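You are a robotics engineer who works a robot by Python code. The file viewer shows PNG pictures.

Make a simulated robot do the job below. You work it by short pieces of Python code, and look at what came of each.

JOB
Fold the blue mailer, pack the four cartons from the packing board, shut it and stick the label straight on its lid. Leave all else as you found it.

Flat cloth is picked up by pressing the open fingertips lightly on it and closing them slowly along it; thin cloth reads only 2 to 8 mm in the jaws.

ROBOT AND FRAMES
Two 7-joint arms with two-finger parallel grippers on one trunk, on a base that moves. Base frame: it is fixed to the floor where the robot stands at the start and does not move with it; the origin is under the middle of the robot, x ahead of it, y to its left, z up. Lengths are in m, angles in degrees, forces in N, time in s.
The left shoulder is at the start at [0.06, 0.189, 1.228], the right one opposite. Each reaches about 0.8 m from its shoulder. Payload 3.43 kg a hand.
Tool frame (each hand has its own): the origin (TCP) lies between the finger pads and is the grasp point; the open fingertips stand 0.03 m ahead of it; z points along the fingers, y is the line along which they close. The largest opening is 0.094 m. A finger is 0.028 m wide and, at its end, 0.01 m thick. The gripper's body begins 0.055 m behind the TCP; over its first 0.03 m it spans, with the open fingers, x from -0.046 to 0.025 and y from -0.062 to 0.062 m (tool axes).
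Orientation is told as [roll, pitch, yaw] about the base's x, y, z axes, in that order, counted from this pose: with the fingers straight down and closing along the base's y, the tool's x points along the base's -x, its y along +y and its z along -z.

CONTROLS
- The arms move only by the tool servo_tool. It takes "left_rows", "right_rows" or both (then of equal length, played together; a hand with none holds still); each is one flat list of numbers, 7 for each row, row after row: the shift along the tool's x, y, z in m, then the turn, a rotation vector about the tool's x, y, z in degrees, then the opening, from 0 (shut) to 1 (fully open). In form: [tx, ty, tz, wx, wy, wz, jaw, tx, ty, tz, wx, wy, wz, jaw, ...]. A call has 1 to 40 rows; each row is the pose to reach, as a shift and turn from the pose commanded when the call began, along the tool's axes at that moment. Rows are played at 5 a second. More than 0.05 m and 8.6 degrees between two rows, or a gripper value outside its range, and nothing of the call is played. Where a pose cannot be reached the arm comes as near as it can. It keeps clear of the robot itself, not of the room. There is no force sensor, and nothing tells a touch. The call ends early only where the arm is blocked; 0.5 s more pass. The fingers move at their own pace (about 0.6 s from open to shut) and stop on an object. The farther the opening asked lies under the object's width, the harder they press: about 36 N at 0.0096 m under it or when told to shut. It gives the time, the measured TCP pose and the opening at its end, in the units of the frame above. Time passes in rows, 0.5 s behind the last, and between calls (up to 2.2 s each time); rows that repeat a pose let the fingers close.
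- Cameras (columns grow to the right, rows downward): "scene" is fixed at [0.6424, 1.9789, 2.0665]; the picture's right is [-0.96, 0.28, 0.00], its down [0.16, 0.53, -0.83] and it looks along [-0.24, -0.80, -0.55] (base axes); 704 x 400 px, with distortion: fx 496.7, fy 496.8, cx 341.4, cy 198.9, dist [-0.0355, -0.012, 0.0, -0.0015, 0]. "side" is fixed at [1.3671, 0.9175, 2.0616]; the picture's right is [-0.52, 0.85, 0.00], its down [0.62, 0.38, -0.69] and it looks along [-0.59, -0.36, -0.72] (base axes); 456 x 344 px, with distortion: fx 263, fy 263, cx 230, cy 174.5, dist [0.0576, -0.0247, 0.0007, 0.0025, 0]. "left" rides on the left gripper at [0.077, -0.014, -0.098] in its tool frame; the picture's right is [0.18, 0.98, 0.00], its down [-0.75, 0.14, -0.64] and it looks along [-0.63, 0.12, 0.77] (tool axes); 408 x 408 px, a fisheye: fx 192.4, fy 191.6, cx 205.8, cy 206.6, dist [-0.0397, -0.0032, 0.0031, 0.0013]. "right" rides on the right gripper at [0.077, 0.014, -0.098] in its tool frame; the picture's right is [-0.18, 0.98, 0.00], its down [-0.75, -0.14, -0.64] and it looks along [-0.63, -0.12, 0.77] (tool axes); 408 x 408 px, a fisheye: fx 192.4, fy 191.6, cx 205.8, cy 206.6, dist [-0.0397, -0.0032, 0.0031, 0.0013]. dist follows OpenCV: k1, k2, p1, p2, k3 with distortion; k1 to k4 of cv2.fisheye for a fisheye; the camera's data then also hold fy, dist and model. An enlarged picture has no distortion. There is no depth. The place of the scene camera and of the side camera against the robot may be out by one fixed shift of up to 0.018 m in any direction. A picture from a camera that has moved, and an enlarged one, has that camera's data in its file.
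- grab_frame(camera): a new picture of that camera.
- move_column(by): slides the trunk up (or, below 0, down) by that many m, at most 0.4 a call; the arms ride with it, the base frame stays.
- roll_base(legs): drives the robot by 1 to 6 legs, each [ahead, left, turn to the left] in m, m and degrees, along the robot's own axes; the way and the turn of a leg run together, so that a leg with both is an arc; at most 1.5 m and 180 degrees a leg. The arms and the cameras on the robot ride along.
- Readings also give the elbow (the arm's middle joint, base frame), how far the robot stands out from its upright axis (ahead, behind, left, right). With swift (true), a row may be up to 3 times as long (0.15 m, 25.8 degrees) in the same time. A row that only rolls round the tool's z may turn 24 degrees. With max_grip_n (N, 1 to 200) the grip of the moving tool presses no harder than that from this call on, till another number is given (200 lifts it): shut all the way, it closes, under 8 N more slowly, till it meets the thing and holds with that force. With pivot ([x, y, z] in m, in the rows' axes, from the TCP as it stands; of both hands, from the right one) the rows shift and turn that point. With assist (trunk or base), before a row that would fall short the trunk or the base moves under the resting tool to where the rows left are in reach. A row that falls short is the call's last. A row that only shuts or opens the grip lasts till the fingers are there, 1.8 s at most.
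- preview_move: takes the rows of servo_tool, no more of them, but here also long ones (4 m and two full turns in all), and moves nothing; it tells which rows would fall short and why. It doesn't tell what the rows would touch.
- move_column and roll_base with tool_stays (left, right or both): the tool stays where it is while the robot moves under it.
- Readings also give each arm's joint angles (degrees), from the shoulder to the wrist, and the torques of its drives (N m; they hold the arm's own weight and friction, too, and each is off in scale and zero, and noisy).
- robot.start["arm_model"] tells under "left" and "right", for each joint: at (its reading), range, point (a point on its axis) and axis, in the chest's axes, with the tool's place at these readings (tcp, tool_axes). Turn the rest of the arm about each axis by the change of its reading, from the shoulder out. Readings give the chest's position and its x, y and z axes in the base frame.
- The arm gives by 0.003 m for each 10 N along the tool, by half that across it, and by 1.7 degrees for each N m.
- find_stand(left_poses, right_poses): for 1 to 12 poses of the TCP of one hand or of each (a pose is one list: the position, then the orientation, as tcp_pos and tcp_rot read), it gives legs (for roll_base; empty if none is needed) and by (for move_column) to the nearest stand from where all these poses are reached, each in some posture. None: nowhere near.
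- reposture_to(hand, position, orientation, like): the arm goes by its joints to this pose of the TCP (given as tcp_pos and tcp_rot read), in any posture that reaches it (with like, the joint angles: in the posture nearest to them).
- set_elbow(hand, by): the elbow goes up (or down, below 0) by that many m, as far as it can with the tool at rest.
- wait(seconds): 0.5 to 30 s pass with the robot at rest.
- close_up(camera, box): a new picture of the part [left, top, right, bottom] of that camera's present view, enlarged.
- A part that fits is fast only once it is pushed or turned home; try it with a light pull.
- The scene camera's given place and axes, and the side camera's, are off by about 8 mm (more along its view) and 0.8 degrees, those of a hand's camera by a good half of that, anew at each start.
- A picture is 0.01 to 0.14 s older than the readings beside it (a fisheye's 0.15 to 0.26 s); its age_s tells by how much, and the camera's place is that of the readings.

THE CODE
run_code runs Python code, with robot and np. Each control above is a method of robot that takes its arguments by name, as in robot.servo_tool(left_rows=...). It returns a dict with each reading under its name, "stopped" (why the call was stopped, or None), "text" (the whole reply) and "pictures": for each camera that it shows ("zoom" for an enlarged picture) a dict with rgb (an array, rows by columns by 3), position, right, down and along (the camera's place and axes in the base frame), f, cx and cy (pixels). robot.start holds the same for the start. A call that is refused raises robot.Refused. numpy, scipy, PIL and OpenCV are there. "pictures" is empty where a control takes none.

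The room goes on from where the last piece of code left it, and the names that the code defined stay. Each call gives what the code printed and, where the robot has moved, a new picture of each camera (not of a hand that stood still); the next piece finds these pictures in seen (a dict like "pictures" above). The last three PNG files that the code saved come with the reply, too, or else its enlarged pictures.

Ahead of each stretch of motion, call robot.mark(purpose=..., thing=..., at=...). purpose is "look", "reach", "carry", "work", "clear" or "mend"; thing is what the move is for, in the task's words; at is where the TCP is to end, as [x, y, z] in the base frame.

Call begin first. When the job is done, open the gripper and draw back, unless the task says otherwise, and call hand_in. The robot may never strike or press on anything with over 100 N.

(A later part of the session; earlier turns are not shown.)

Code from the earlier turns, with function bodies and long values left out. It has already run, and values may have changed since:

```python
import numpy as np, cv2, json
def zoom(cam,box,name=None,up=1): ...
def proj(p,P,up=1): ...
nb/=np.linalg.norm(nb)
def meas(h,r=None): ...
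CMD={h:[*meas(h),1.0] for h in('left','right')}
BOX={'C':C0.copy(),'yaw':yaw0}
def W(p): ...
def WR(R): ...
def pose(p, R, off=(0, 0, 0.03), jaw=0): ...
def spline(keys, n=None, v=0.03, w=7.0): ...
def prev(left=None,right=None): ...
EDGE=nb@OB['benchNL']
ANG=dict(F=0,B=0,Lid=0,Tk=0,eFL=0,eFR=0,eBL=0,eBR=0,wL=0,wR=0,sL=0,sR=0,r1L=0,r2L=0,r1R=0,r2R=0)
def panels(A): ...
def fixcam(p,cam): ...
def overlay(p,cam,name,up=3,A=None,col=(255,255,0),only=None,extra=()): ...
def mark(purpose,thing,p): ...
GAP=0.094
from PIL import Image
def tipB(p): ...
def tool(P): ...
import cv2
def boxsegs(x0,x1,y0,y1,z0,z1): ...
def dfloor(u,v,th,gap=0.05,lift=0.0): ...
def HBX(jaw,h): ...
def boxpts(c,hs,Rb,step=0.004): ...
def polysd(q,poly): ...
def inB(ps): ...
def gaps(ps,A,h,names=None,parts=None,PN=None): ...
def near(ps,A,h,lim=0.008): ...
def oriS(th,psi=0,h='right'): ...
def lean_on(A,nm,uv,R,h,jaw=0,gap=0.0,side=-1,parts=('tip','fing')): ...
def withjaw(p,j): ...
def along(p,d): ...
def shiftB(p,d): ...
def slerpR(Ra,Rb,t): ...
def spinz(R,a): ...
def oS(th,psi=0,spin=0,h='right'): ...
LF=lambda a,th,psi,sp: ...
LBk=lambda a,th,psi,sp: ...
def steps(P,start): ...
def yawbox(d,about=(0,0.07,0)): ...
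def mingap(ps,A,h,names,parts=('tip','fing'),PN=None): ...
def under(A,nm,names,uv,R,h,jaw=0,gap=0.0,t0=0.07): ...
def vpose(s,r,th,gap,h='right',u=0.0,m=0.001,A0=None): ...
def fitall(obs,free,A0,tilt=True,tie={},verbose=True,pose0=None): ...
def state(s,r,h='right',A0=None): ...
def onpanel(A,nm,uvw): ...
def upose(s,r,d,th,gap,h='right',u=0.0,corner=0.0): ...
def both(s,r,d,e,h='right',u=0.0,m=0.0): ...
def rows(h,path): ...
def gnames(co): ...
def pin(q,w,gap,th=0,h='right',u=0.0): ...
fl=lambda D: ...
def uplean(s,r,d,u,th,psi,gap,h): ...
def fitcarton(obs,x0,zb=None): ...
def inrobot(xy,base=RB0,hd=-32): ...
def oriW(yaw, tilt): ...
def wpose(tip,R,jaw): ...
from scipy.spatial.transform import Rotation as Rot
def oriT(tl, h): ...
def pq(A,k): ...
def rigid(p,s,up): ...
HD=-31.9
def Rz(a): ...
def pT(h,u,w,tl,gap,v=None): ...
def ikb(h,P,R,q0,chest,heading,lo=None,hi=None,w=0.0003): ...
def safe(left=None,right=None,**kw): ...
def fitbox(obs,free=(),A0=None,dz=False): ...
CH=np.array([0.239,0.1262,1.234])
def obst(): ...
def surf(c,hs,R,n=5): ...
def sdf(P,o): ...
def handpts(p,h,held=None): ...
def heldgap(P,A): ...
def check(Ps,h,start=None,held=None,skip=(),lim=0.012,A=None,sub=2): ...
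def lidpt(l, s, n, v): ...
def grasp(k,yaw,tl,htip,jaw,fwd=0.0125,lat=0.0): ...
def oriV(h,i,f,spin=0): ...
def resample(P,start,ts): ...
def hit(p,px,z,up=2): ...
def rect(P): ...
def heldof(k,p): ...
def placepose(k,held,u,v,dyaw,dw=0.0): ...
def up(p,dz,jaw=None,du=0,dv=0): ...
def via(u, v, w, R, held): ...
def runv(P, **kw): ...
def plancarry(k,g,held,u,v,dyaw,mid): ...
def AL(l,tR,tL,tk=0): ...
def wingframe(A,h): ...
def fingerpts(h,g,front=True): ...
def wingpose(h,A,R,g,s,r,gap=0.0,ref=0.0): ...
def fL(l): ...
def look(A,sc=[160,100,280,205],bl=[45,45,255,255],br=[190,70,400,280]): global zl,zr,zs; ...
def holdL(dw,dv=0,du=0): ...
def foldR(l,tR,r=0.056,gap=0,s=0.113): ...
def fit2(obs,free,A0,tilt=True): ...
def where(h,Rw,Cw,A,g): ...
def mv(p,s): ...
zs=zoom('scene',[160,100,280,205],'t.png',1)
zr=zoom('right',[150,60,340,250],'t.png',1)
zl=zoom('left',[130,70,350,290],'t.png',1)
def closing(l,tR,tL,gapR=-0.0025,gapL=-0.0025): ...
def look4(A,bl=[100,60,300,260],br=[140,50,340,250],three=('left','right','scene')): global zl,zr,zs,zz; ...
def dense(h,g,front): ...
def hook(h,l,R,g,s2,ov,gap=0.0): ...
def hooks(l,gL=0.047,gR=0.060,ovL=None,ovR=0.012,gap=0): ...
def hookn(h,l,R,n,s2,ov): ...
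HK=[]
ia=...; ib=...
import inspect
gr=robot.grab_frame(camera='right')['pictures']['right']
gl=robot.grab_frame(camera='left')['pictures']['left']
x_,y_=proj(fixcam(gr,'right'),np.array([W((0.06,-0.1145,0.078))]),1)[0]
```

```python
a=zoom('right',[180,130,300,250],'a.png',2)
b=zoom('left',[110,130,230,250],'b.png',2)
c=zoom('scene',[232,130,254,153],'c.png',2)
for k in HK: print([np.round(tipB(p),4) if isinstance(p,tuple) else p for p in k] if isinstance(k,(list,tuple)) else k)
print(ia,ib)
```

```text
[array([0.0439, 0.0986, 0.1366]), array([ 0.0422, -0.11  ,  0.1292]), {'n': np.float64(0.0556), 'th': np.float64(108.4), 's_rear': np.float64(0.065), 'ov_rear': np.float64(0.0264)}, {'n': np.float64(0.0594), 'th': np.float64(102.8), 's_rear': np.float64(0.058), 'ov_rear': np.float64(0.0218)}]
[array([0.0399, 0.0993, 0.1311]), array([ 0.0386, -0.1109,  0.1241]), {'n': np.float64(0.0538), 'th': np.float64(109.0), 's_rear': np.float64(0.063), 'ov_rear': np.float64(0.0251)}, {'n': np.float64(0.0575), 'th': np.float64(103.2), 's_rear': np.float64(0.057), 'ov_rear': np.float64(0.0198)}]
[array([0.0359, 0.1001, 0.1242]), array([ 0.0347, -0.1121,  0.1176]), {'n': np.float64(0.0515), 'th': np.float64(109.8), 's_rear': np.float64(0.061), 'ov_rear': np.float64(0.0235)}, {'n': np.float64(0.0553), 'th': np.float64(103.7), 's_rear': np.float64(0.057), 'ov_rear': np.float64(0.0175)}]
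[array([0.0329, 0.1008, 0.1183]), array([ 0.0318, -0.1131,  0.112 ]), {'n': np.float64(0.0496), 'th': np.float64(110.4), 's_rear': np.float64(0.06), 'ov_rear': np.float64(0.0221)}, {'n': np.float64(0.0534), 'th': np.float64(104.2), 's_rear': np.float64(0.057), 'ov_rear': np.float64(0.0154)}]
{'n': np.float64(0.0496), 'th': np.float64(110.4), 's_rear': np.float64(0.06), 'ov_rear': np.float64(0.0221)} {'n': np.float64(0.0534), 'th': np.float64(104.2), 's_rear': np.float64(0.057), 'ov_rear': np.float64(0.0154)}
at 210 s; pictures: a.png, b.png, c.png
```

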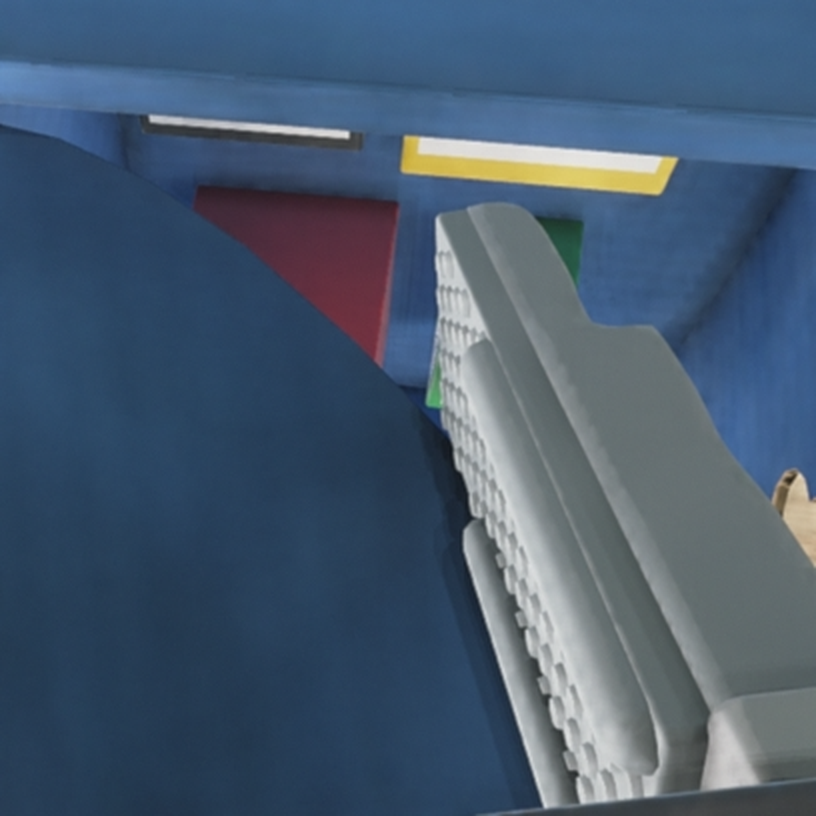

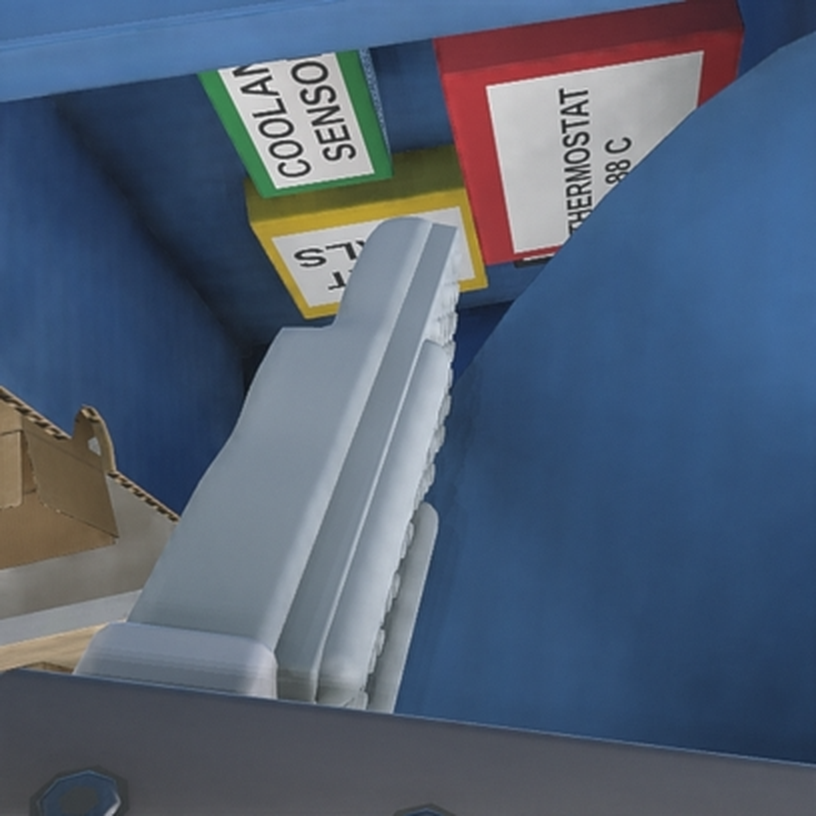

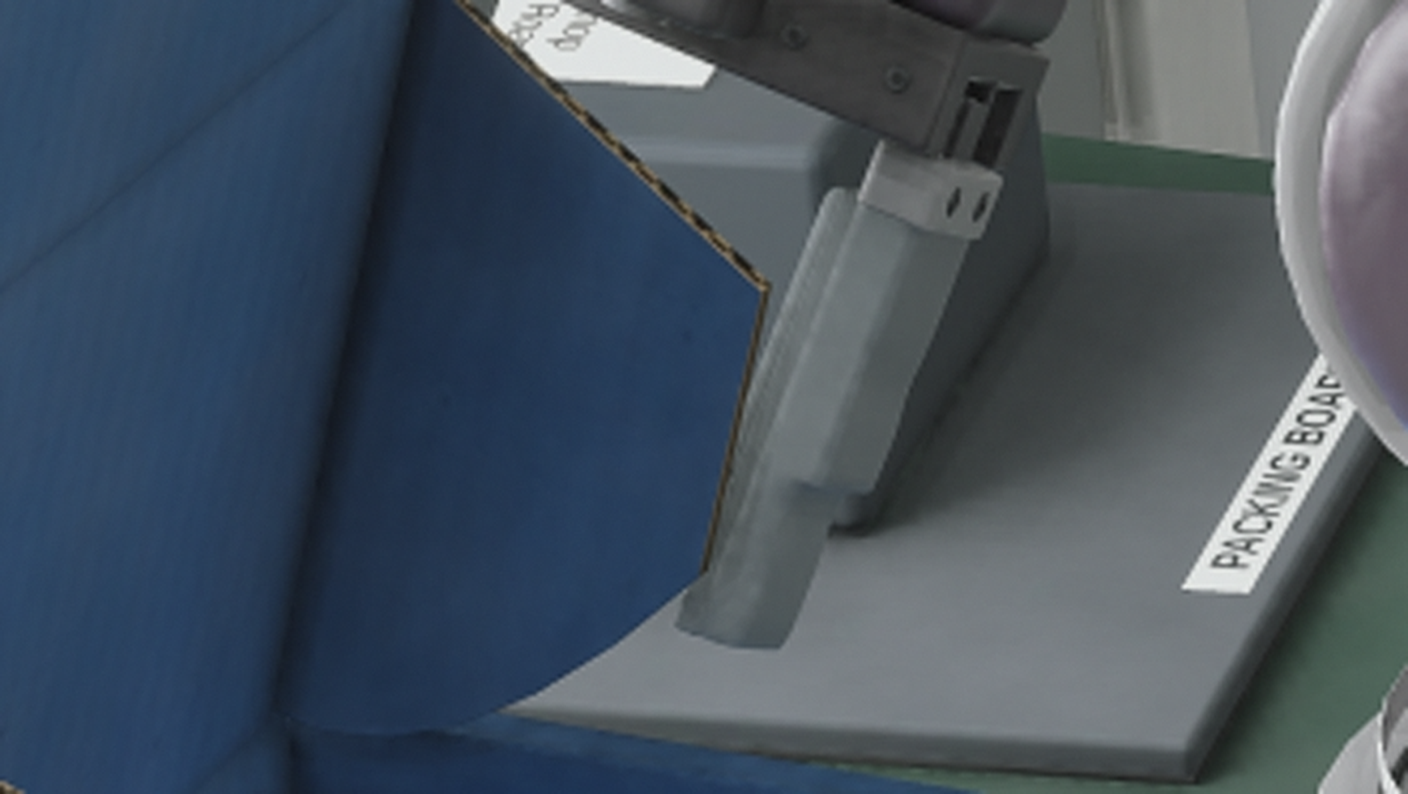

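```python
WOUT=np.array([(.002,0),(.005,.016),(.018,.035),(.040,.053),(.068,.069),(.123,.069),(.147,0)])
def lidframe(l):
    a=np.radians(l); e=np.array([-np.cos(a),0,np.sin(a)]); ni=np.array([-np.sin(a),0,-np.cos(a)])
    return np.array(panels(AL(l,90,90))['Lid'][0][0])*[1,0,1],e,ni
def thetaW(h,p,l):
    P,R=inB(p); o_,e,ni=lidframe(l); g=p[2]*GAP
    Q=P+dense(h,g,True)@R.T-o_; s=Q@e; n=Q@ni; ov=0.112-np.abs(Q[:,1])
    r=np.hypot(n,ov); ph=90+np.degrees(np.arctan2(ov+0.0015,n)); d=polysd(np.c_[s,r],WOUT); m=d<0
    out={}
    if m.any():
        k=np.argmax(np.where(m,ph,-99)); out=dict(th=round(ph[k],1),s=round(s[k],3),r=round(r[k],3))
        m2=ph>88; out['deep']=round(-d[m2].min(),4) if m2.any() else None
    Qr=P+dense(h,g,False)@R.T-o_; s=Qr@e; m=(np.abs(Qr[:,1])<0.1125)&(s>0)
    if m.any():
        k=np.argmax(np.where(m,Qr@ni,-9)); out.update(reargap=round(-0.003-Qr[k]@ni,4),s_rear=round(s[k],3),ov_rear=round(0.112-np.abs(Qr[:,1]).min(),4))
    F=P+dense(h,g,True)@R.T; k=np.argmin(F[:,2]); out['low']=np.round(F[k],4)
    return {k:(float(v) if np.isscalar(v) else v) for k,v in out.items()}
l0=180-ANG['B']-ANG['Lid']
for h in ('left','right'): print(h,thetaW(h,(*meas(h),CMD[h][2]),l0))
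RLp=oriV('left',35,16,-5)
def pinL(g,dw,u=0.012,v=0.1195,R=RLp): return pose((u,v,0.078+dw),R,off=(0.0135,-(g/2+0.009),0.03),jaw=g/GAP)
for u in (0.005,0.012,0.02):
    for l in (69,60,50,45):
        for g in np.arange(0.09,0.02,-0.0005):
            t=thetaW('left',pinL(g,0,u),l)
            if t.get('reargap',1)<=0: break
        print(u,l,round(g,4),t)
```

```text
left {'th': 109.2, 's': 0.065, 'r': 0.063, 'deep': 0.0138, 'reargap': -0.0005, 's_rear': 0.083, 'ov_rear': 0.0258, 'low': array([-0.0016,  0.1153,  0.0989])}
right {'th': 95.2, 's': 0.064, 'r': 0.066, 'deep': 0.0042, 'reargap': -0.0026, 's_rear': 0.049, 'ov_rear': 0.0097, 'low': array([-0.0076, -0.1284,  0.093 ])}
0.005 69 0.064 {'th': 98.8, 's': 0.054, 'r': 0.06, 'deep': 0.0114, 'reargap': -0.0002, 's_rear': 0.061, 'ov_rear': 0.0204, 'low': array([0.005 , 0.1195, 0.078 ])}
0.005 60 0.0585 {'th': 107.4, 's': 0.053, 'r': 0.055, 'deep': 0.0239, 'reargap': -0.0003, 's_rear': 0.027, 'ov_rear': 0.02, 'low': array([0.005 , 0.1195, 0.078 ])}
0.005 50 0.0535 {'th': 111.1, 's': 0.061, 'r': 0.046, 'deep': 0.0337, 'reargap': -0.0, 's_rear': 0.029, 'ov_rear': 0.0196, 'low': array([0.005 , 0.1195, 0.078 ])}
0.005 45 0.0505 {'th': 113.8, 's': 0.065, 'r': 0.041, 'deep': 0.0335, 'reargap': -0.0002, 's_rear': 0.03, 'ov_rear': 0.0194, 'low': array([0.005 , 0.1195, 0.078 ])}
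0.012 69 0.0575 {'th': 104.4, 's': 0.045, 'r': 0.055, 'deep': 0.0159, 'reargap': -0.0002, 's_rear': 0.059, 'ov_rear': 0.0199, 'low': array([0.012 , 0.1195, 0.078 ])}
0.012 60 0.0525 {'th': 109.5, 's': 0.049, 'r': 0.05, 'deep': 0.0285, 'reargap': -0.0001, 's_rear': 0.026, 'ov_rear': 0.0196, 'low': array([0.012 , 0.1195, 0.078 ])}
0.012 50 0.0475 {'th': 113.7, 's': 0.057, 'r': 0.041, 'deep': 0.0323, 'reargap': -0.0003, 's_rear': 0.027, 'ov_rear': 0.0192, 'low': array([0.012 , 0.1195, 0.078 ])}
0.012 45 0.045 {'th': 116.9, 's': 0.06, 'r': 0.036, 'deep': 0.034, 'reargap': -0.0002, 's_rear': 0.028, 'ov_rear': 0.019, 'low': array([0.012 , 0.1195, 0.078 ])}
0.02 69 0.05 {'th': 109.6, 's': 0.038, 'r': 0.049, 'deep': 0.0205, 'reargap': -0.0002, 's_rear': 0.057, 'ov_rear': 0.0194, 'low': array([0.02  , 0.1195, 0.078 ])}
0.02 60 0.0455 {'th': 112.5, 's': 0.045, 'r': 0.043, 'deep': 0.0323, 'reargap': 0.0, 's_rear': 0.023, 'ov_rear': 0.0191, 'low': array([0.02  , 0.1195, 0.078 ])}
0.02 50 0.041 {'th': 117.7, 's': 0.052, 'r': 0.035, 'deep': 0.0329, 'reargap': -0.0, 's_rear': 0.025, 'ov_rear': 0.0187, 'low': array([0.02  , 0.1195, 0.078 ])}
0.02 45 0.0385 {'th': 121.5, 's': 0.054, 'r': 0.031, 'deep': 0.0314, 'reargap': -0.0001, 's_rear': 0.025, 'ov_rear': 0.0186, 'low': array([0.02  , 0.1195, 0.078 ])}
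at 210 s; pictures: none, as the robot has not moved
```

```python
def rearfix(h,p,g):
    sg=(-1 if h=='left' else 1)*-1   # rear finger's side
    d=(p[2]*GAP-g)/2
    return (p[0]+p[1]@np.array([0,sg*d,0]),p[1],g/GAP)
pl=pinL(0.060,0.004,0.010); pr=rearfix('right',CMD['right'],0.061)
Lp=spline([CMD['left'],pl],n=5); Rp=spline([CMD['right'],pr],n=5)
for a_,b_ in zip(Lp,Rp): print(thetaW('left',a_,l0),'\n   ',thetaW('right',b_,l0))
print(prev(Lp,Rp))
print(ikb('left',pl[0],pl[1],[11,6,68,81,67,42,-174],CH,HD))
```

```text
{'th': 108.7, 's': 0.06, 'r': 0.062, 'deep': 0.0141, 'reargap': -0.0006, 's_rear': 0.079, 'ov_rear': 0.0246, 'low': array([0.0005, 0.1161, 0.0949])} 
    {'th': 98.9, 's': 0.061, 'r': 0.064, 'deep': 0.0089, 'reargap': -0.0015, 's_rear': 0.048, 'ov_rear': 0.0118, 'low': array([-0.0055, -0.1259,  0.0937])}
{'th': 108.3, 's': 0.057, 'r': 0.061, 'deep': 0.0151, 'reargap': -0.0001, 's_rear': 0.075, 'ov_rear': 0.0235, 'low': array([0.0029, 0.1169, 0.0917])} 
    {'th': 100.0, 's': 0.059, 'r': 0.063, 'deep': 0.0101, 'reargap': -0.0015, 's_rear': 0.048, 'ov_rear': 0.0118, 'low': array([-0.0043, -0.1259,  0.0941])}
{'th': 107.8, 's': 0.053, 'r': 0.06, 'deep': 0.0161, 'reargap': 0.0005, 's_rear': 0.071, 'ov_rear': 0.0223, 'low': array([0.0053, 0.1178, 0.0885])} 
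    {'th': 100.2, 's': 0.059, 'r': 0.062, 'deep': 0.0113, 'reargap': -0.0015, 's_rear': 0.048, 'ov_rear': 0.0118, 'low': array([-0.0032, -0.1258,  0.0944])}
{'th': 106.8, 's': 0.05, 'r': 0.058, 'deep': 0.017, 'reargap': 0.001, 's_rear': 0.067, 'ov_rear': 0.0212, 'low': array([0.0076, 0.1186, 0.0852])} 
    {'th': 100.5, 's': 0.059, 'r': 0.061, 'deep': 0.0125, 'reargap': -0.0015, 's_rear': 0.048, 'ov_rear': 0.0118, 'low': array([-0.002 , -0.1258,  0.0948])}
{'th': 105.8, 's': 0.047, 'r': 0.057, 'deep': 0.0172, 'reargap': 0.0015, 's_rear': 0.064, 'ov_rear': 0.0201, 'low': array([0.01  , 0.1195, 0.082 ])} 
    {'th': 100.7, 's': 0.059, 'r': 0.06, 'deep': 0.0137, 'reargap': -0.0015, 's_rear': 0.048, 'ov_rear': 0.0118, 'low': array([-0.0009, -0.1258,  0.0951])}
every row is in reach
(array([  11.,    7.,   75.,   71.,   65.,   42., -171.]), np.float64(0.0), np.float64(0.0))
at 210 s; pictures: scene, side
```

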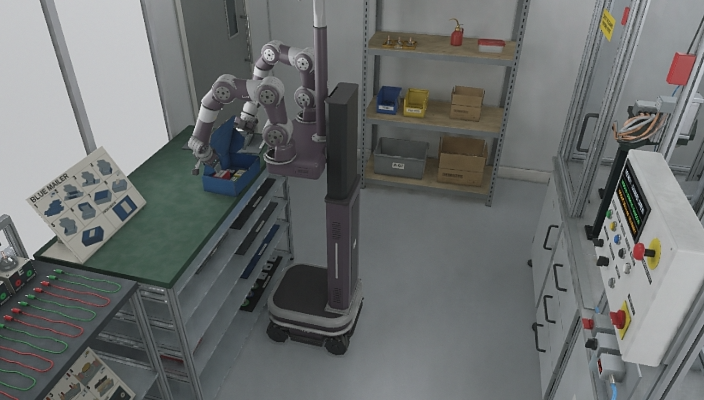

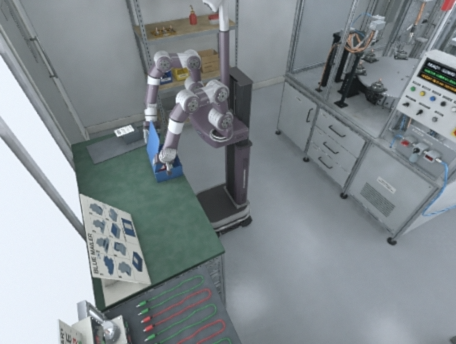

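```python
pl=pinL(0.059,0.004,0.010)
Lp=spline([CMD['left'],pl],n=4); Rp=spline([CMD['right'],pr],n=4)
mark('reach','blue mailer: left wall top, to hold the box',pl)
r=safe(Lp,Rp)
look4(ANG)
```

```text
left tip(B) [0.0417 0.1048 0.1016] err mm [-1.4 -1.1  0.2] deg 0.3 gap 0.059 q [11.3, 8.6, 72.3, 74.6, 67.4, 41.4, -173.6] tq [-1.05, -8.62, -7.01, -1.76, 0.44, 0.7, -0.26]
right tip(B) [ 0.0348 -0.1146  0.111 ] err mm [ 0.3 -1.7 -1.9] deg 0.4 gap 0.0614 q [6.5, 0.1, 71.2, 88.2, 79.0, 32.4, -173.0] tq [0.15, -8.37, -8.58, -2.01, 0.11, 0.76, 0.07]
t 211.3 stopped None chest [0.2386, 0.1268, 1.2349] [0.2371, 0.1262, -31.9]
at 211 s; pictures: scene, right, left, side, a.png, b.png, c.png
```

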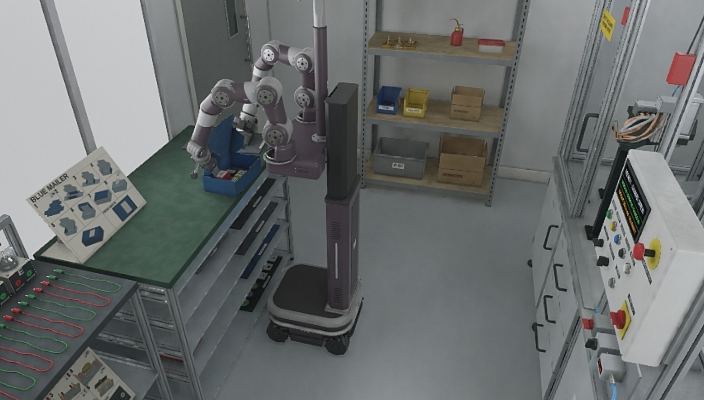

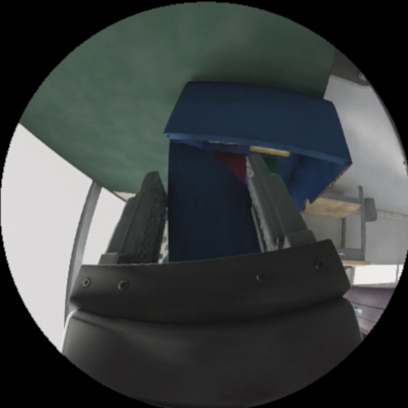

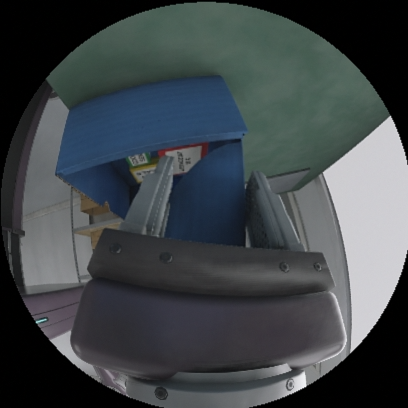

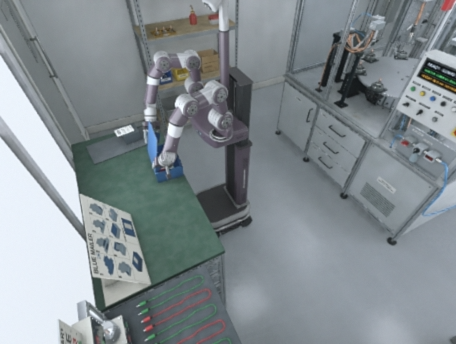

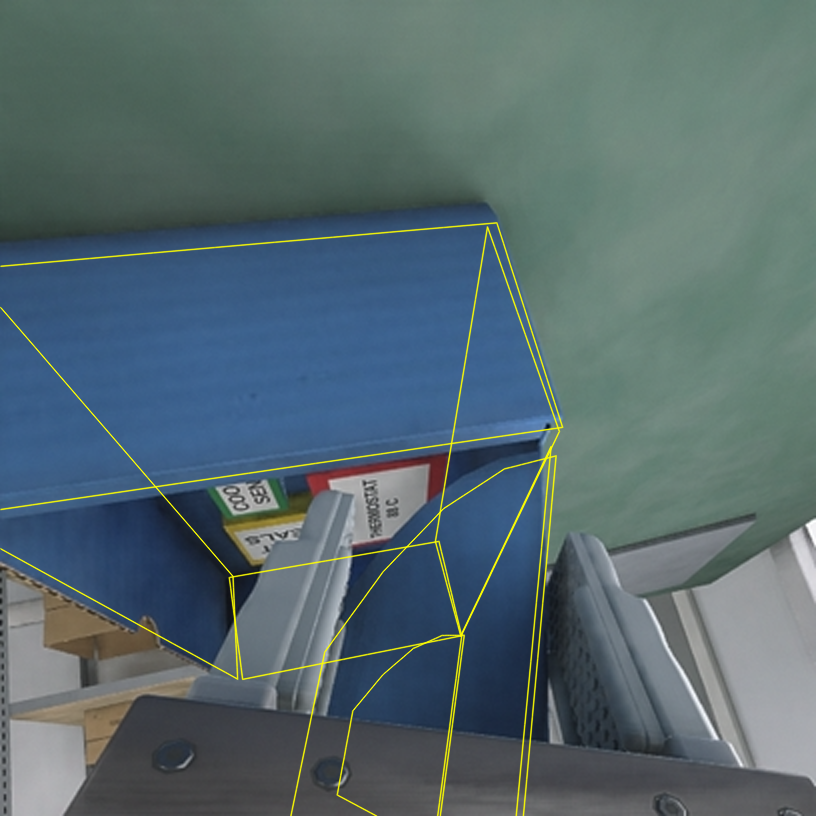

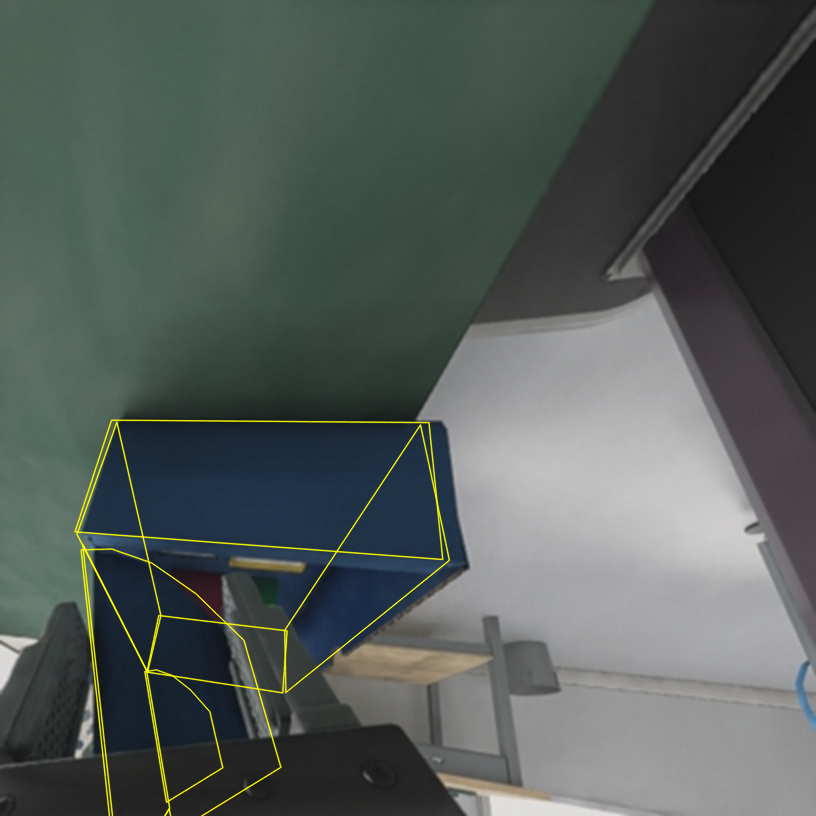

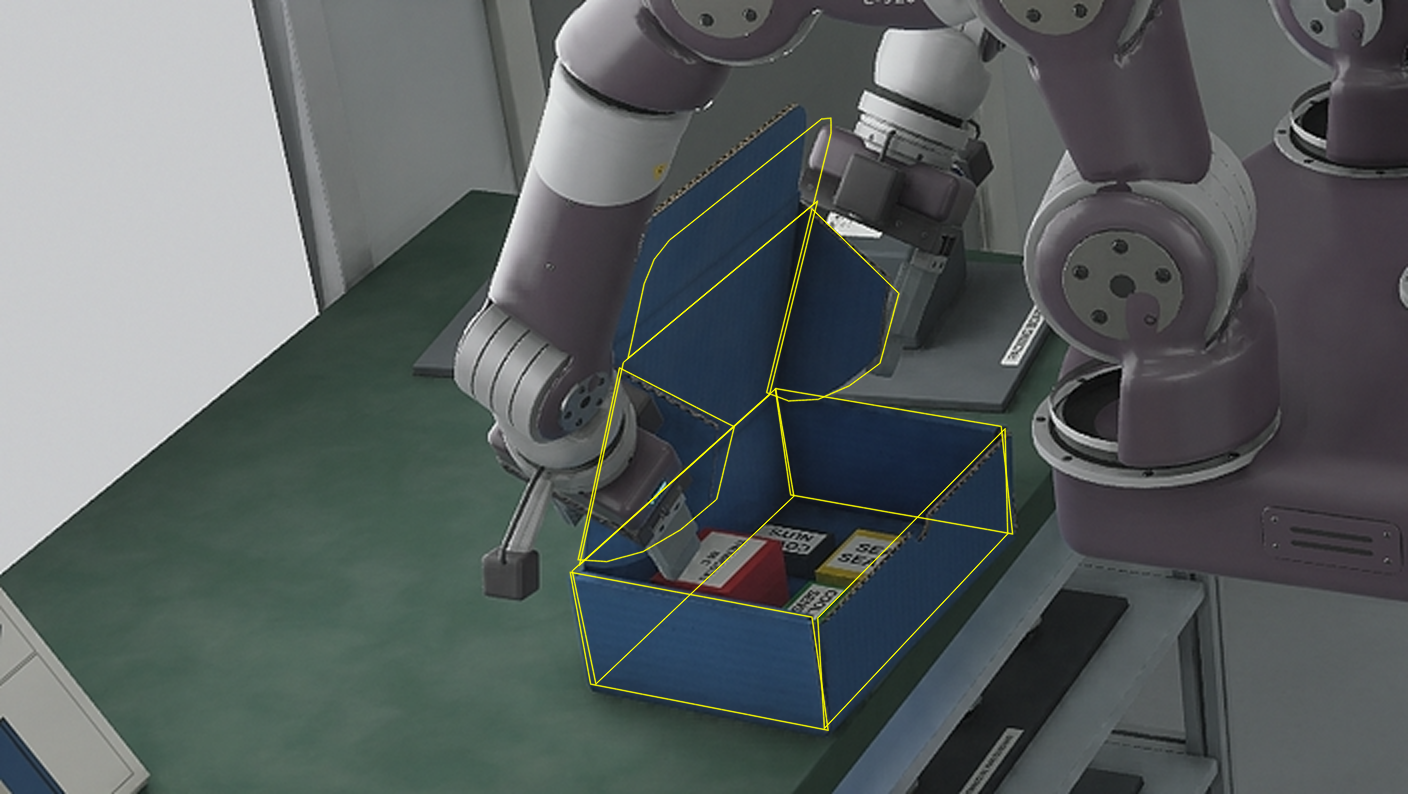

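```python
obs=[(zs,'scene',2,[((-0.08,0.124,-0.003),(829,738)),((0.08,0.124,0.078),(568,579)),((0.08,0.124,-0.003),(590,692)),((-0.08,-0.124,-0.003),(1016,531)),(('wR',5),(886,268)),(('wL',5),(719,426)),(('Tk',3),(800,107))]),
(zr,'right',2,[((0.08,-0.124,-0.003),(119,420)),((-0.08,-0.124,-0.003),(444,423)),((0.08,-0.124,0.0765),(81,532))]),
(zl,'left',2,[((0.08,0.124,-0.003),(490,204)),((0.08,0.124,0.0765),(559,417))])]
Rw,Cw,An,x=fit2(obs,['Lid','B','wR','wL'],ANG)
BOX['C']=np.r_[Cw[:2],0.8638]; BOX['yaw']+=x[2]; ANG.update(An); l0=180-ANG['B']-ANG['Lid']
print(BOX, BOX['C']@nb-EDGE-0.005)
for h in ('left','right'): print(h,thetaW(h,(*meas(h),CMD[h][2]),l0))
z=zoom('left',[130,110,260,200],'t.png',1)
im=cv2.resize(z['rgb'],None,fx=2,fy=2,interpolation=cv2.INTER_CUBIC); Image.fromarray(im).save('a.png')
overlay(z,'left','b.png',2,ANG,only=[],extra=[np.array([W(q) for q in [(-.076,.124,.078),(.076,.124,.078),(.076,.1145,.078),(-.076,.1145,.078)]])])
```

```text
du,dv,dyaw,roll,pitch [-0.0041  0.0022 -0.4118 -0.4462  0.4444] {'Lid': np.float64(17.3), 'B': np.float64(88.8), 'wR': np.float64(91.0), 'wL': np.float64(106.2)} l 73.8 res [0.4 0.9 0.4 0.9 2.4 0.2 1.1 0.9 0.9 0.9 0.5 0.2]
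{'C': array([ 0.5666, -0.0587,  0.8638]), 'yaw': np.float64(-35.51980799528155)} 0.0747486555968741
left {'th': 104.1, 's': 0.048, 'r': 0.057, 'deep': 0.0145, 'reargap': -0.0021, 's_rear': 0.074, 'ov_rear': 0.0227, 'low': array([0.0119, 0.1165, 0.0821])}
right {'th': 96.5, 's': 0.051, 'r': 0.059, 'deep': 0.0076, 'reargap': -0.0009, 's_rear': 0.051, 'ov_rear': 0.0087, 'low': array([ 0.0044, -0.1298,  0.0932])}
at 211 s; pictures: t.png, a.png, b.png
```

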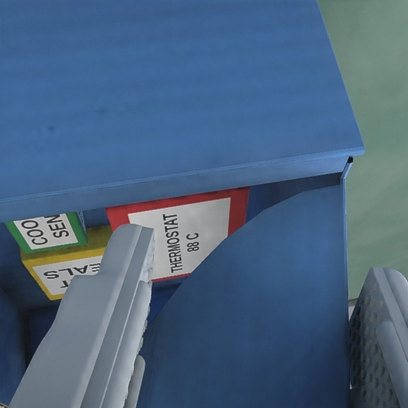

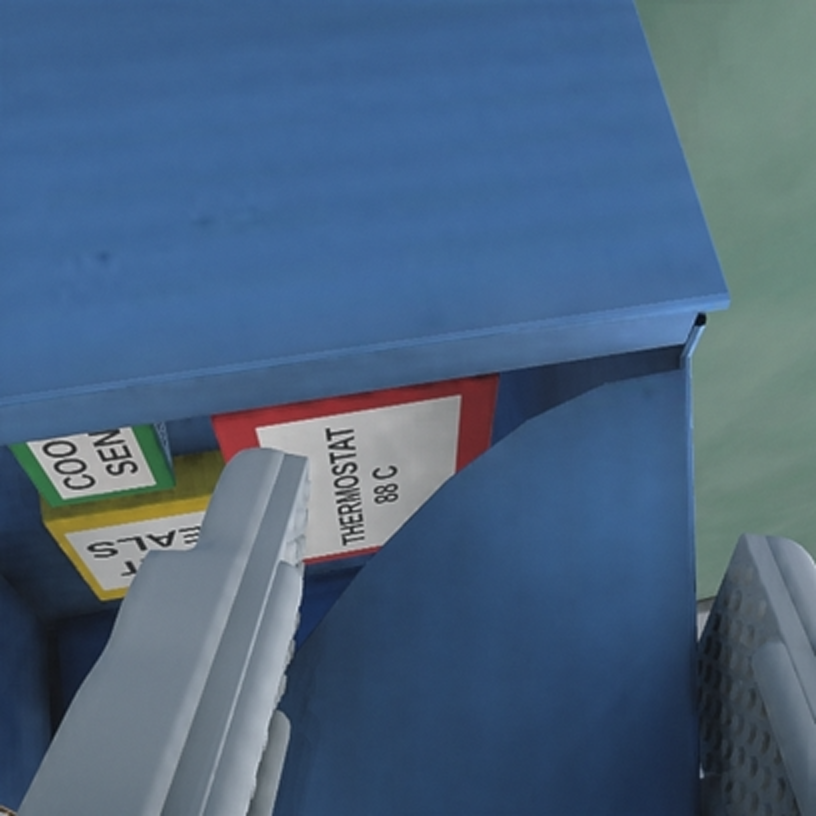

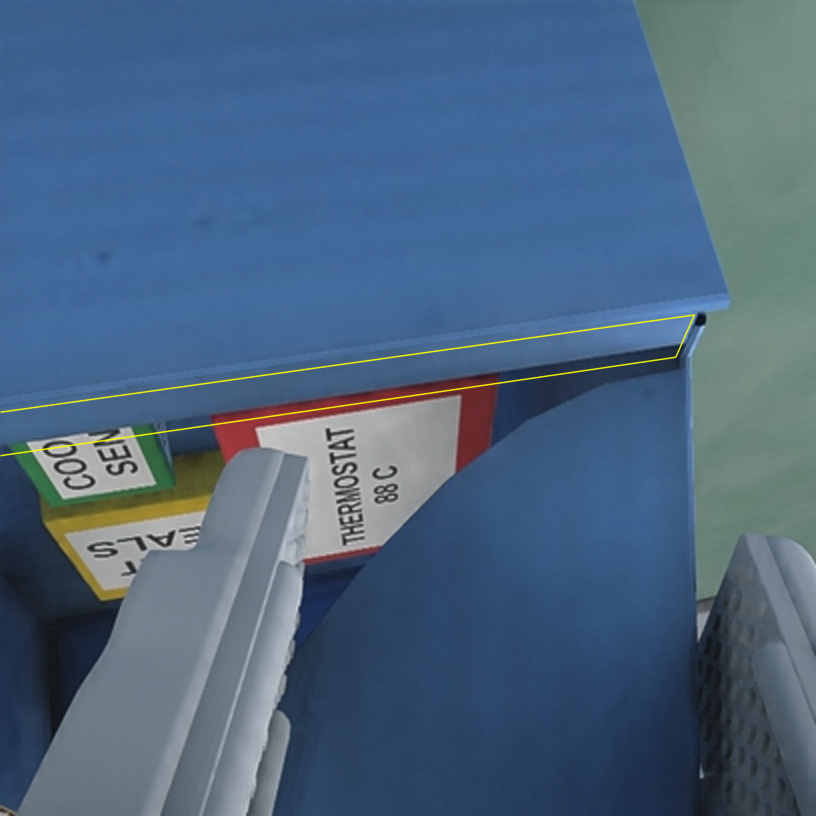

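```python
g=0.059
Rcur=inB(CMD['left'])[1]
k1=pinL(g,-0.001,0.0145,0.1215,Rcur); k2=pinL(g,-0.007,0.0145,0.1215,Rcur)
Lp=[k1,pinL(g,-0.004,0.0145,0.1215,Rcur),k2]
mark('work','blue mailer: hold the box down by its left wall',k2)
r=safe(Lp,None,max_grip_n=40)
print(thetaW('left',(*meas('left'),CMD['left'][2]),l0))
z=zoom('left',[130,110,260,200],'t.png',1)
overlay(z,'left','b.png',2,ANG,only=[],extra=[np.array([W(q) for q in [(-.076,.124,.078),(.076,.124,.078),(.076,.1145,.078),(-.076,.1145,.078)]])])
```

```text
left tip(B) [0.0463 0.1078 0.0961] err mm [-1.3 -0.1  5.6] deg 0.2 gap 0.059 q [12.0, 9.6, 74.3, 71.2, 66.2, 42.3, -172.8] tq [1.13, -4.02, -3.98, -0.25, -0.85, -1.02, -0.51]
right tip(B) [ 0.0393 -0.1168  0.1111] err mm [-0.2 -1.9 -1.8] deg 0.4 gap 0.0611 q [6.4, 0.2, 71.2, 88.0, 79.0, 32.3, -173.0] tq [-0.46, -8.51, -9.16, -2.77, 0.26, 0.7, 0.11]
t 212.2 stopped None chest [0.2378, 0.1276, 1.2345] [0.2371, 0.1262, -31.9]
{'th': 96.3, 's': 0.046, 'r': 0.056, 'deep': 0.0078, 'reargap': -0.0023, 's_rear': 0.061, 'ov_rear': 0.0176, 'low': array([0.0132, 0.1213, 0.0766])}
at 212 s; pictures: scene, left, side, t.png, b.png
```

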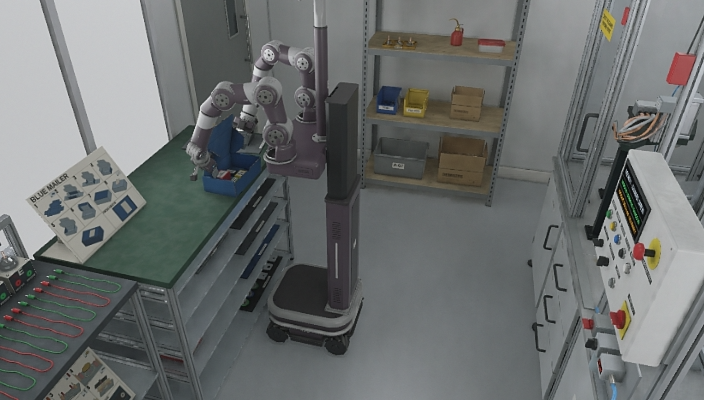

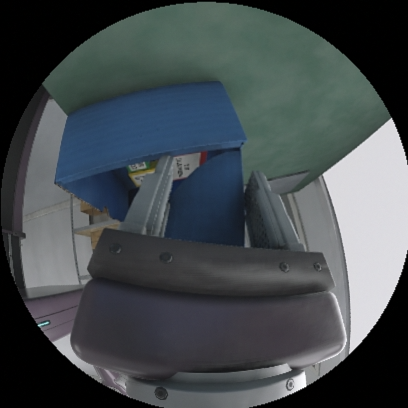

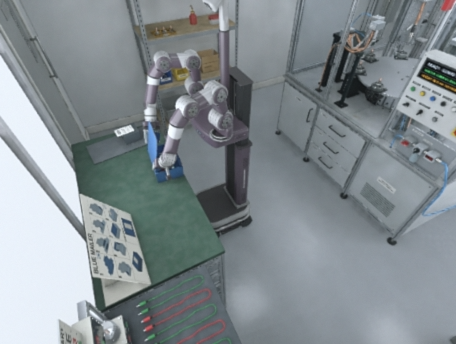

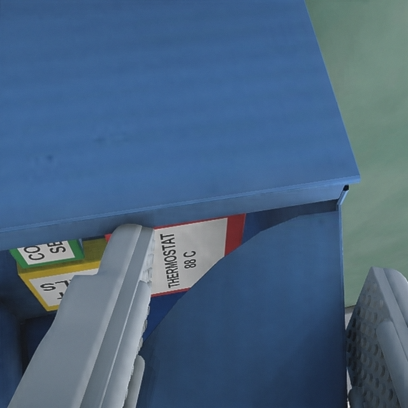

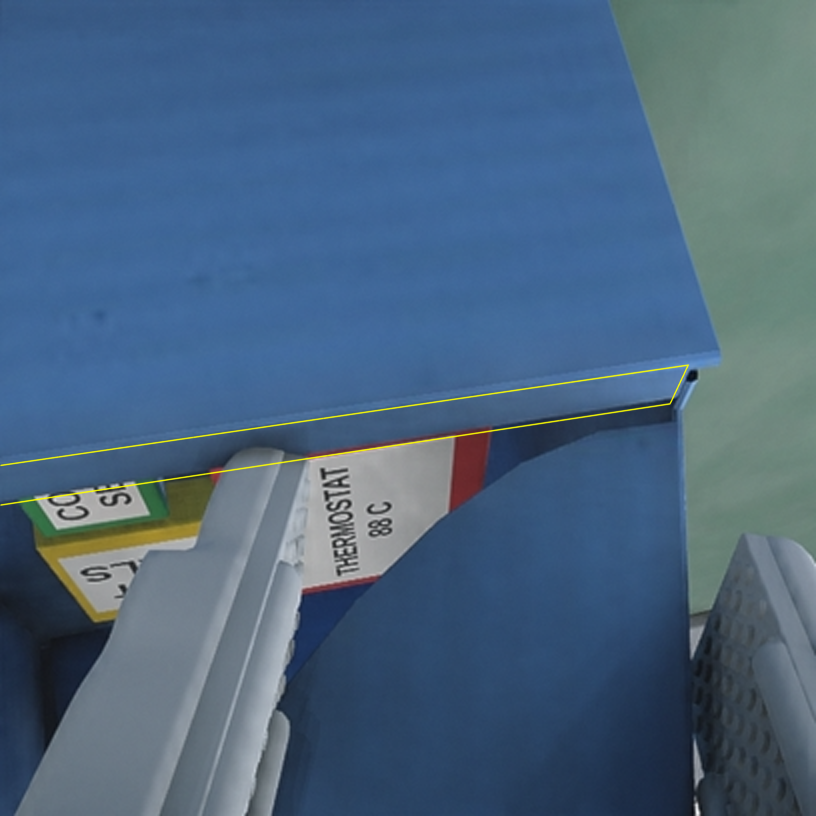

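```python
qR=[6.4,0.2,71.2,88,79,32.3,-173]
for (i_,f_,s_) in [(31,15,-3),(31,12,-3),(31,10,0),(31,8,0),(36,12,0),(25,12,0)]:
    R_=oriV('right',i_,f_,s_)
    for l,s2,n in ((68,0.062,0.054),(46,0.088,0.046)):
        p,i=hookn('right',l,R_,n,s2,0.011)
        print((i_,f_,s_),l,{k:float(v) for k,v in i.items()},tipB(p),ikb('right',p[0],p[1],qR,CH,HD))
```

```text
(31, 15, -3) 68 {'n': 0.054, 'th': 103.0, 's_rear': 0.048, 'ov_rear': 0.014, 'g': 0.0575} [ 0.0355 -0.1113  0.1153] (array([   5.,   -2.,   72.,   88.,   78.,   32., -171.]), np.float64(0.0), np.float64(0.0))
(31, 15, -3) 46 {'n': 0.046, 'th': 105.2, 's_rear': 0.053, 'ov_rear': 0.014, 'g': 0.059} [ 0.0155 -0.1112  0.1091] (array([   5.,   -9.,   81.,   86.,   78.,   32., -171.]), np.float64(0.0), np.float64(0.0))
(31, 12, -3) 68 {'n': 0.054, 'th': 103.0, 's_rear': 0.045, 'ov_rear': 0.014, 'g': 0.0583} [ 0.0359 -0.1112  0.1138] (array([   5.,    3.,   67.,   89.,   74.,   33., -166.]), np.float64(0.0), np.float64(0.0))
(31, 12, -3) 46 {'n': 0.046, 'th': 105.2, 's_rear': 0.05, 'ov_rear': 0.0141, 'g': 0.0612} [ 0.0167 -0.1112  0.1078] (array([   5.,   -1.,   71.,   91.,   78.,   32., -170.]), np.float64(0.0), np.float64(0.0))
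(31, 10, 0) 68 {'n': 0.054, 'th': 103.0, 's_rear': 0.043, 'ov_rear': 0.011, 'g': 0.0597} [ 0.0361 -0.1126  0.112 ] (array([   5.,    6.,   64.,   89.,   71.,   33., -160.]), np.float64(0.0), np.float64(0.0))
(31, 10, 0) 46 {'n': 0.046, 'th': 105.2, 's_rear': 0.047, 'ov_rear': 0.011, 'g': 0.0636} [ 0.0174 -0.1126  0.106 ] (array([   5.,    3.,   68.,   91.,   75.,   33., -164.]), np.float64(0.0), np.float64(0.0))
(31, 8, 0) 68 {'n': 0.054, 'th': 103.0, 's_rear': 0.041, 'ov_rear': 0.011, 'g': 0.0604} [ 0.0363 -0.1126  0.111 ] (array([   5.,    8.,   62.,   89.,   68.,   34., -156.]), np.float64(0.0), np.float64(0.0))
(31, 8, 0) 46 {'n': 0.046, 'th': 105.2, 's_rear': 0.044, 'ov_rear': 0.011, 'g': 0.0654} [ 0.0182 -0.1126  0.105 ] (array([   5.,    5.,   65.,   91.,   72.,   33., -160.]), np.float64(0.0), np.float64(0.0))
(36, 12, 0) 68 {'n': 0.054, 'th': 103.0, 's_rear': 0.044, 'ov_rear': 0.011, 'g': 0.0594} [ 0.0361 -0.1119  0.1121] (array([   8.,    5.,   68.,   86.,   75.,   38., -167.]), np.float64(0.0), np.float64(0.0))
(36, 12, 0) 46 {'n': 0.046, 'th': 105.2, 's_rear': 0.048, 'ov_rear': 0.011, 'g': 0.063} [ 0.0173 -0.1119  0.106 ] (array([   9.,    2.,   72.,   88.,   78.,   38., -171.]), np.float64(0.0), np.float64(0.0))
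(25, 12, 0) 68 {'n': 0.054, 'th': 103.0, 's_rear': 0.047, 'ov_rear': 0.011, 'g': 0.0587} [ 0.0354 -0.1132  0.1142] (array([   1.,    3.,   63.,   93.,   73.,   26., -159.]), np.float64(0.0), np.float64(0.0))
(25, 12, 0) 46 {'n': 0.046, 'th': 105.2, 's_rear': 0.051, 'ov_rear': 0.011, 'g': 0.0609} [ 0.0158 -0.1132  0.1081] (array([   1.,   -1.,   68.,   95.,   78.,   25., -164.]), np.float64(0.0), np.float64(0.0))
at 212 s; pictures: none, as the robot has not moved
```

```python
Rr=oriV('right',31,12,-3)
def frontfix(h,p,g):
    sg=(-1 if h=='left' else 1)
    return (p[0]+p[1]@np.array([0,sg*(p[2]*GAP-g)/2,0]),p[1],g/GAP)
PL0=CMD['left']; PLm=(*meas('left'),PL0[2])
LS=[70,64,58,52,46]; Lp=[];Rp=[]
for l,s2,n,rg in zip(LS,(0.058,0.066,0.074,0.082,0.090),(0.054,0.052,0.050,0.048,0.046),(0,0,0,-0.0005,-0.001)):
    p,i=hookn('right',l,Rr,n,s2,0.0115); Rp.append(p)
    for g in np.arange(0.07,0.02,-0.0002):
        t=thetaW('left',frontfix('left',PLm,g),l)
        if t['reargap']<=rg: break
    g=min(g,0.059); Lp.append(frontfix('left',PL0,g))
    tr=thetaW('right',p,l); A_=AL(l,tr['th'],t['th'])
    print(l,round(g,4),t,'\n  ',round(p[2]*GAP,4),tipB(p),tr)
    print('   ',{k:round(v,3) for k,v in gaps(frontfix('left',PLm,g),A_,'left',parts=('body','gbox','wrist','cam')).items() if v<0.015},{k:round(v,3) for k,v in gaps(p,A_,'right').items() if v<0.015})
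print(prev(Lp,Rp))
```

```text
70 0.0574 {'th': 102.0, 's': 0.043, 'r': 0.054, 'deep': 0.0131, 'reargap': -0.0001, 's_rear': 0.057, 'ov_rear': 0.0175, 'low': array([0.0132, 0.1213, 0.0766])} 
   0.0577 [ 0.0383 -0.1108  0.1126] {'th': 103.5, 's': 0.058, 'r': 0.055, 'deep': 0.0203, 'reargap': -0.0, 's_rear': 0.043, 'ov_rear': 0.0145, 'low': array([ 0.0037, -0.124 ,  0.0971])}
    {'Lid/gbox': np.float64(0.009), 'wL/gbox': np.float64(0.007)} {'Lid/tip': np.float64(0.0), 'Lid/fing': np.float64(0.003), 'Lid/gbox': np.float64(0.005), 'Tk/gbox': np.float64(0.012), 'wR/tip': np.float64(0.0), 'wR/fing': np.float64(0.004), 'wR/gbox': np.float64(0.004)}
64 0.0534 {'th': 106.7, 's': 0.044, 'r': 0.051, 'deep': 0.0209, 'reargap': 0.0, 's_rear': 0.025, 'ov_rear': 0.0173, 'low': array([0.0132, 0.1213, 0.0766])} 
   0.0576 [ 0.0333 -0.1108  0.113 ] {'th': 104.0, 's': 0.066, 'r': 0.053, 'deep': 0.0247, 'reargap': -0.0, 's_rear': 0.045, 'ov_rear': 0.0145, 'low': array([-0.0013, -0.124 ,  0.0975])}
    {'Lid/gbox': np.float64(0.009), 'wL/gbox': np.float64(0.008)} {'Lid/tip': np.float64(0.0), 'Lid/fing': np.float64(0.006), 'Lid/gbox': np.float64(0.005), 'Tk/gbox': np.float64(0.011), 'wR/tip': np.float64(0.0), 'wR/fing': np.float64(0.008), 'wR/gbox': np.float64(0.005)}
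58 0.0506 {'th': 108.4, 's': 0.049, 'r': 0.047, 'deep': 0.0293, 'reargap': -0.0, 's_rear': 0.026, 'ov_rear': 0.0171, 'low': array([0.0132, 0.1213, 0.0766])} 
   0.0582 [ 0.0276 -0.1108  0.1126] {'th': 104.6, 's': 0.074, 'r': 0.051, 'deep': 0.029, 'reargap': 0.0, 's_rear': 0.047, 'ov_rear': 0.0145, 'low': array([-0.0072, -0.124 ,  0.0971])}
    {'Lid/gbox': np.float64(0.01), 'wL/gbox': np.float64(0.009)} {'Lid/fing': np.float64(0.009), 'Lid/tip': np.float64(0.0), 'Lid/gbox': np.float64(0.006), 'Tk/gbox': np.float64(0.011), 'wR/tip': np.float64(0.0), 'wR/fing': np.float64(0.011), 'wR/gbox': np.float64(0.01)}
52 0.0472 {'th': 110.7, 's': 0.053, 'r': 0.041, 'deep': 0.0325, 'reargap': -0.0006, 's_rear': 0.026, 'ov_rear': 0.0169, 'low': array([0.0132, 0.1213, 0.0766])} 
   0.0594 [ 0.0216 -0.1107  0.1114] {'th': 105.2, 's': 0.082, 'r': 0.049, 'deep': 0.0319, 'reargap': 0.0, 's_rear': 0.049, 'ov_rear': 0.0146, 'low': array([-0.0138, -0.124 ,  0.0957])}
    {'Lid/gbox': np.float64(0.011), 'wL/gbox': np.float64(0.01)} {'Lid/fing': np.float64(0.012), 'Lid/tip': np.float64(0.0), 'Lid/gbox': np.float64(0.01), 'Tk/gbox': np.float64(0.012), 'wR/tip': np.float64(0.0), 'wR/fing': np.float64(0.011), 'wR/gbox': np.float64(0.015)}
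46 0.0436 {'th': 113.9, 's': 0.057, 'r': 0.036, 'deep': 0.034, 'reargap': -0.0011, 's_rear': 0.028, 'ov_rear': 0.0166, 'low': array([0.0132, 0.1213, 0.0766])} 
   0.0614 [ 0.0154 -0.1107  0.1093] {'th': 105.8, 's': 0.09, 'r': 0.047, 'deep': 0.0301, 'reargap': -0.0, 's_rear': 0.051, 'ov_rear': 0.0147, 'low': array([-0.021 , -0.124 ,  0.0933])}
    {'Lid/gbox': np.float64(0.013), 'wL/gbox': np.float64(0.012)} {'Lid/tip': np.float64(0.0), 'Tk/gbox': np.float64(0.013), 'wR/tip': np.float64(0.0), 'wR/fing': np.float64(0.01)}
every row is in reach
at 212 s; pictures: scene, side
```

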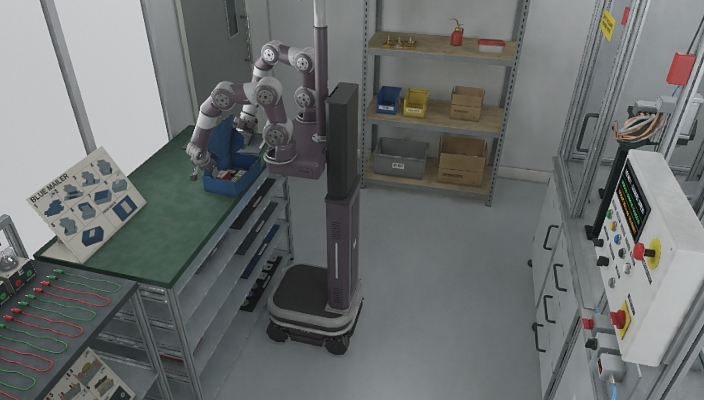

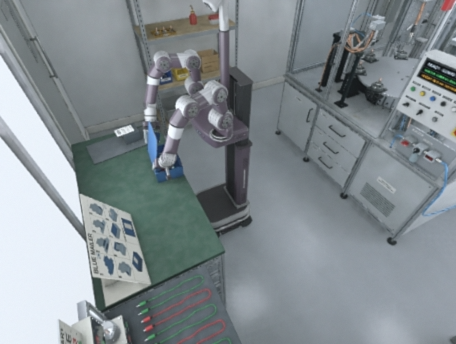

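```python
Lp=[];Rp=[]
for l,s2,gl in zip([70,64,58,52,46],(0.058,0.066,0.074,0.081,0.088),(0.059,0.0555,0.0515,0.0475,0.0438)):
    p,i=hook('right',l,Rr,0.0575,s2,0.011); Rp.append(p); Lp.append(frontfix('left',PL0,gl))
    print(l,{k:float(v) for k,v in i.items()})
mark('work','blue mailer: lower the lid, wings inside the walls',Rp[-1])
r=safe(Lp,Rp,max_grip_n=30)
A_=AL(46,106,114)
look4(A_)
```

```text
70 {'n': 0.0538, 'th': 103.1, 's_rear': 0.043, 'ov_rear': 0.014}
64 {'n': 0.0519, 'th': 103.5, 's_rear': 0.045, 'ov_rear': 0.014}
58 {'n': 0.0495, 'th': 104.2, 's_rear': 0.048, 'ov_rear': 0.014}
52 {'n': 0.0464, 'th': 105.1, 's_rear': 0.049, 'ov_rear': 0.014}
46 {'n': 0.0429, 'th': 106.3, 's_rear': 0.051, 'ov_rear': 0.014}
left tip(B) [0.0435 0.1082 0.0929] err mm [ 2.9 -0.3  4.8] deg 0.3 gap 0.0447 q [12.2, 7.4, 77.5, 69.9, 65.9, 42.3, -172.9] tq [0.21, -3.87, -2.85, 1.26, -1.15, -0.37, -0.4]
right tip(B) [ 0.0168 -0.1132  0.1081] err mm [-0.6 -1.9 -1.5] deg 0.6 gap 0.0577 q [5.8, -1.3, 71.5, 91.1, 77.8, 32.3, -171.4] tq [-0.81, -7.08, -7.65, -1.51, -0.04, 0.78, 0.1]
t 213.6 stopped None chest [0.2386, 0.1268, 1.2353] [0.2372, 0.1262, -31.9]
at 214 s; pictures: scene, right, left, side, a.png, b.png, c.png
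```

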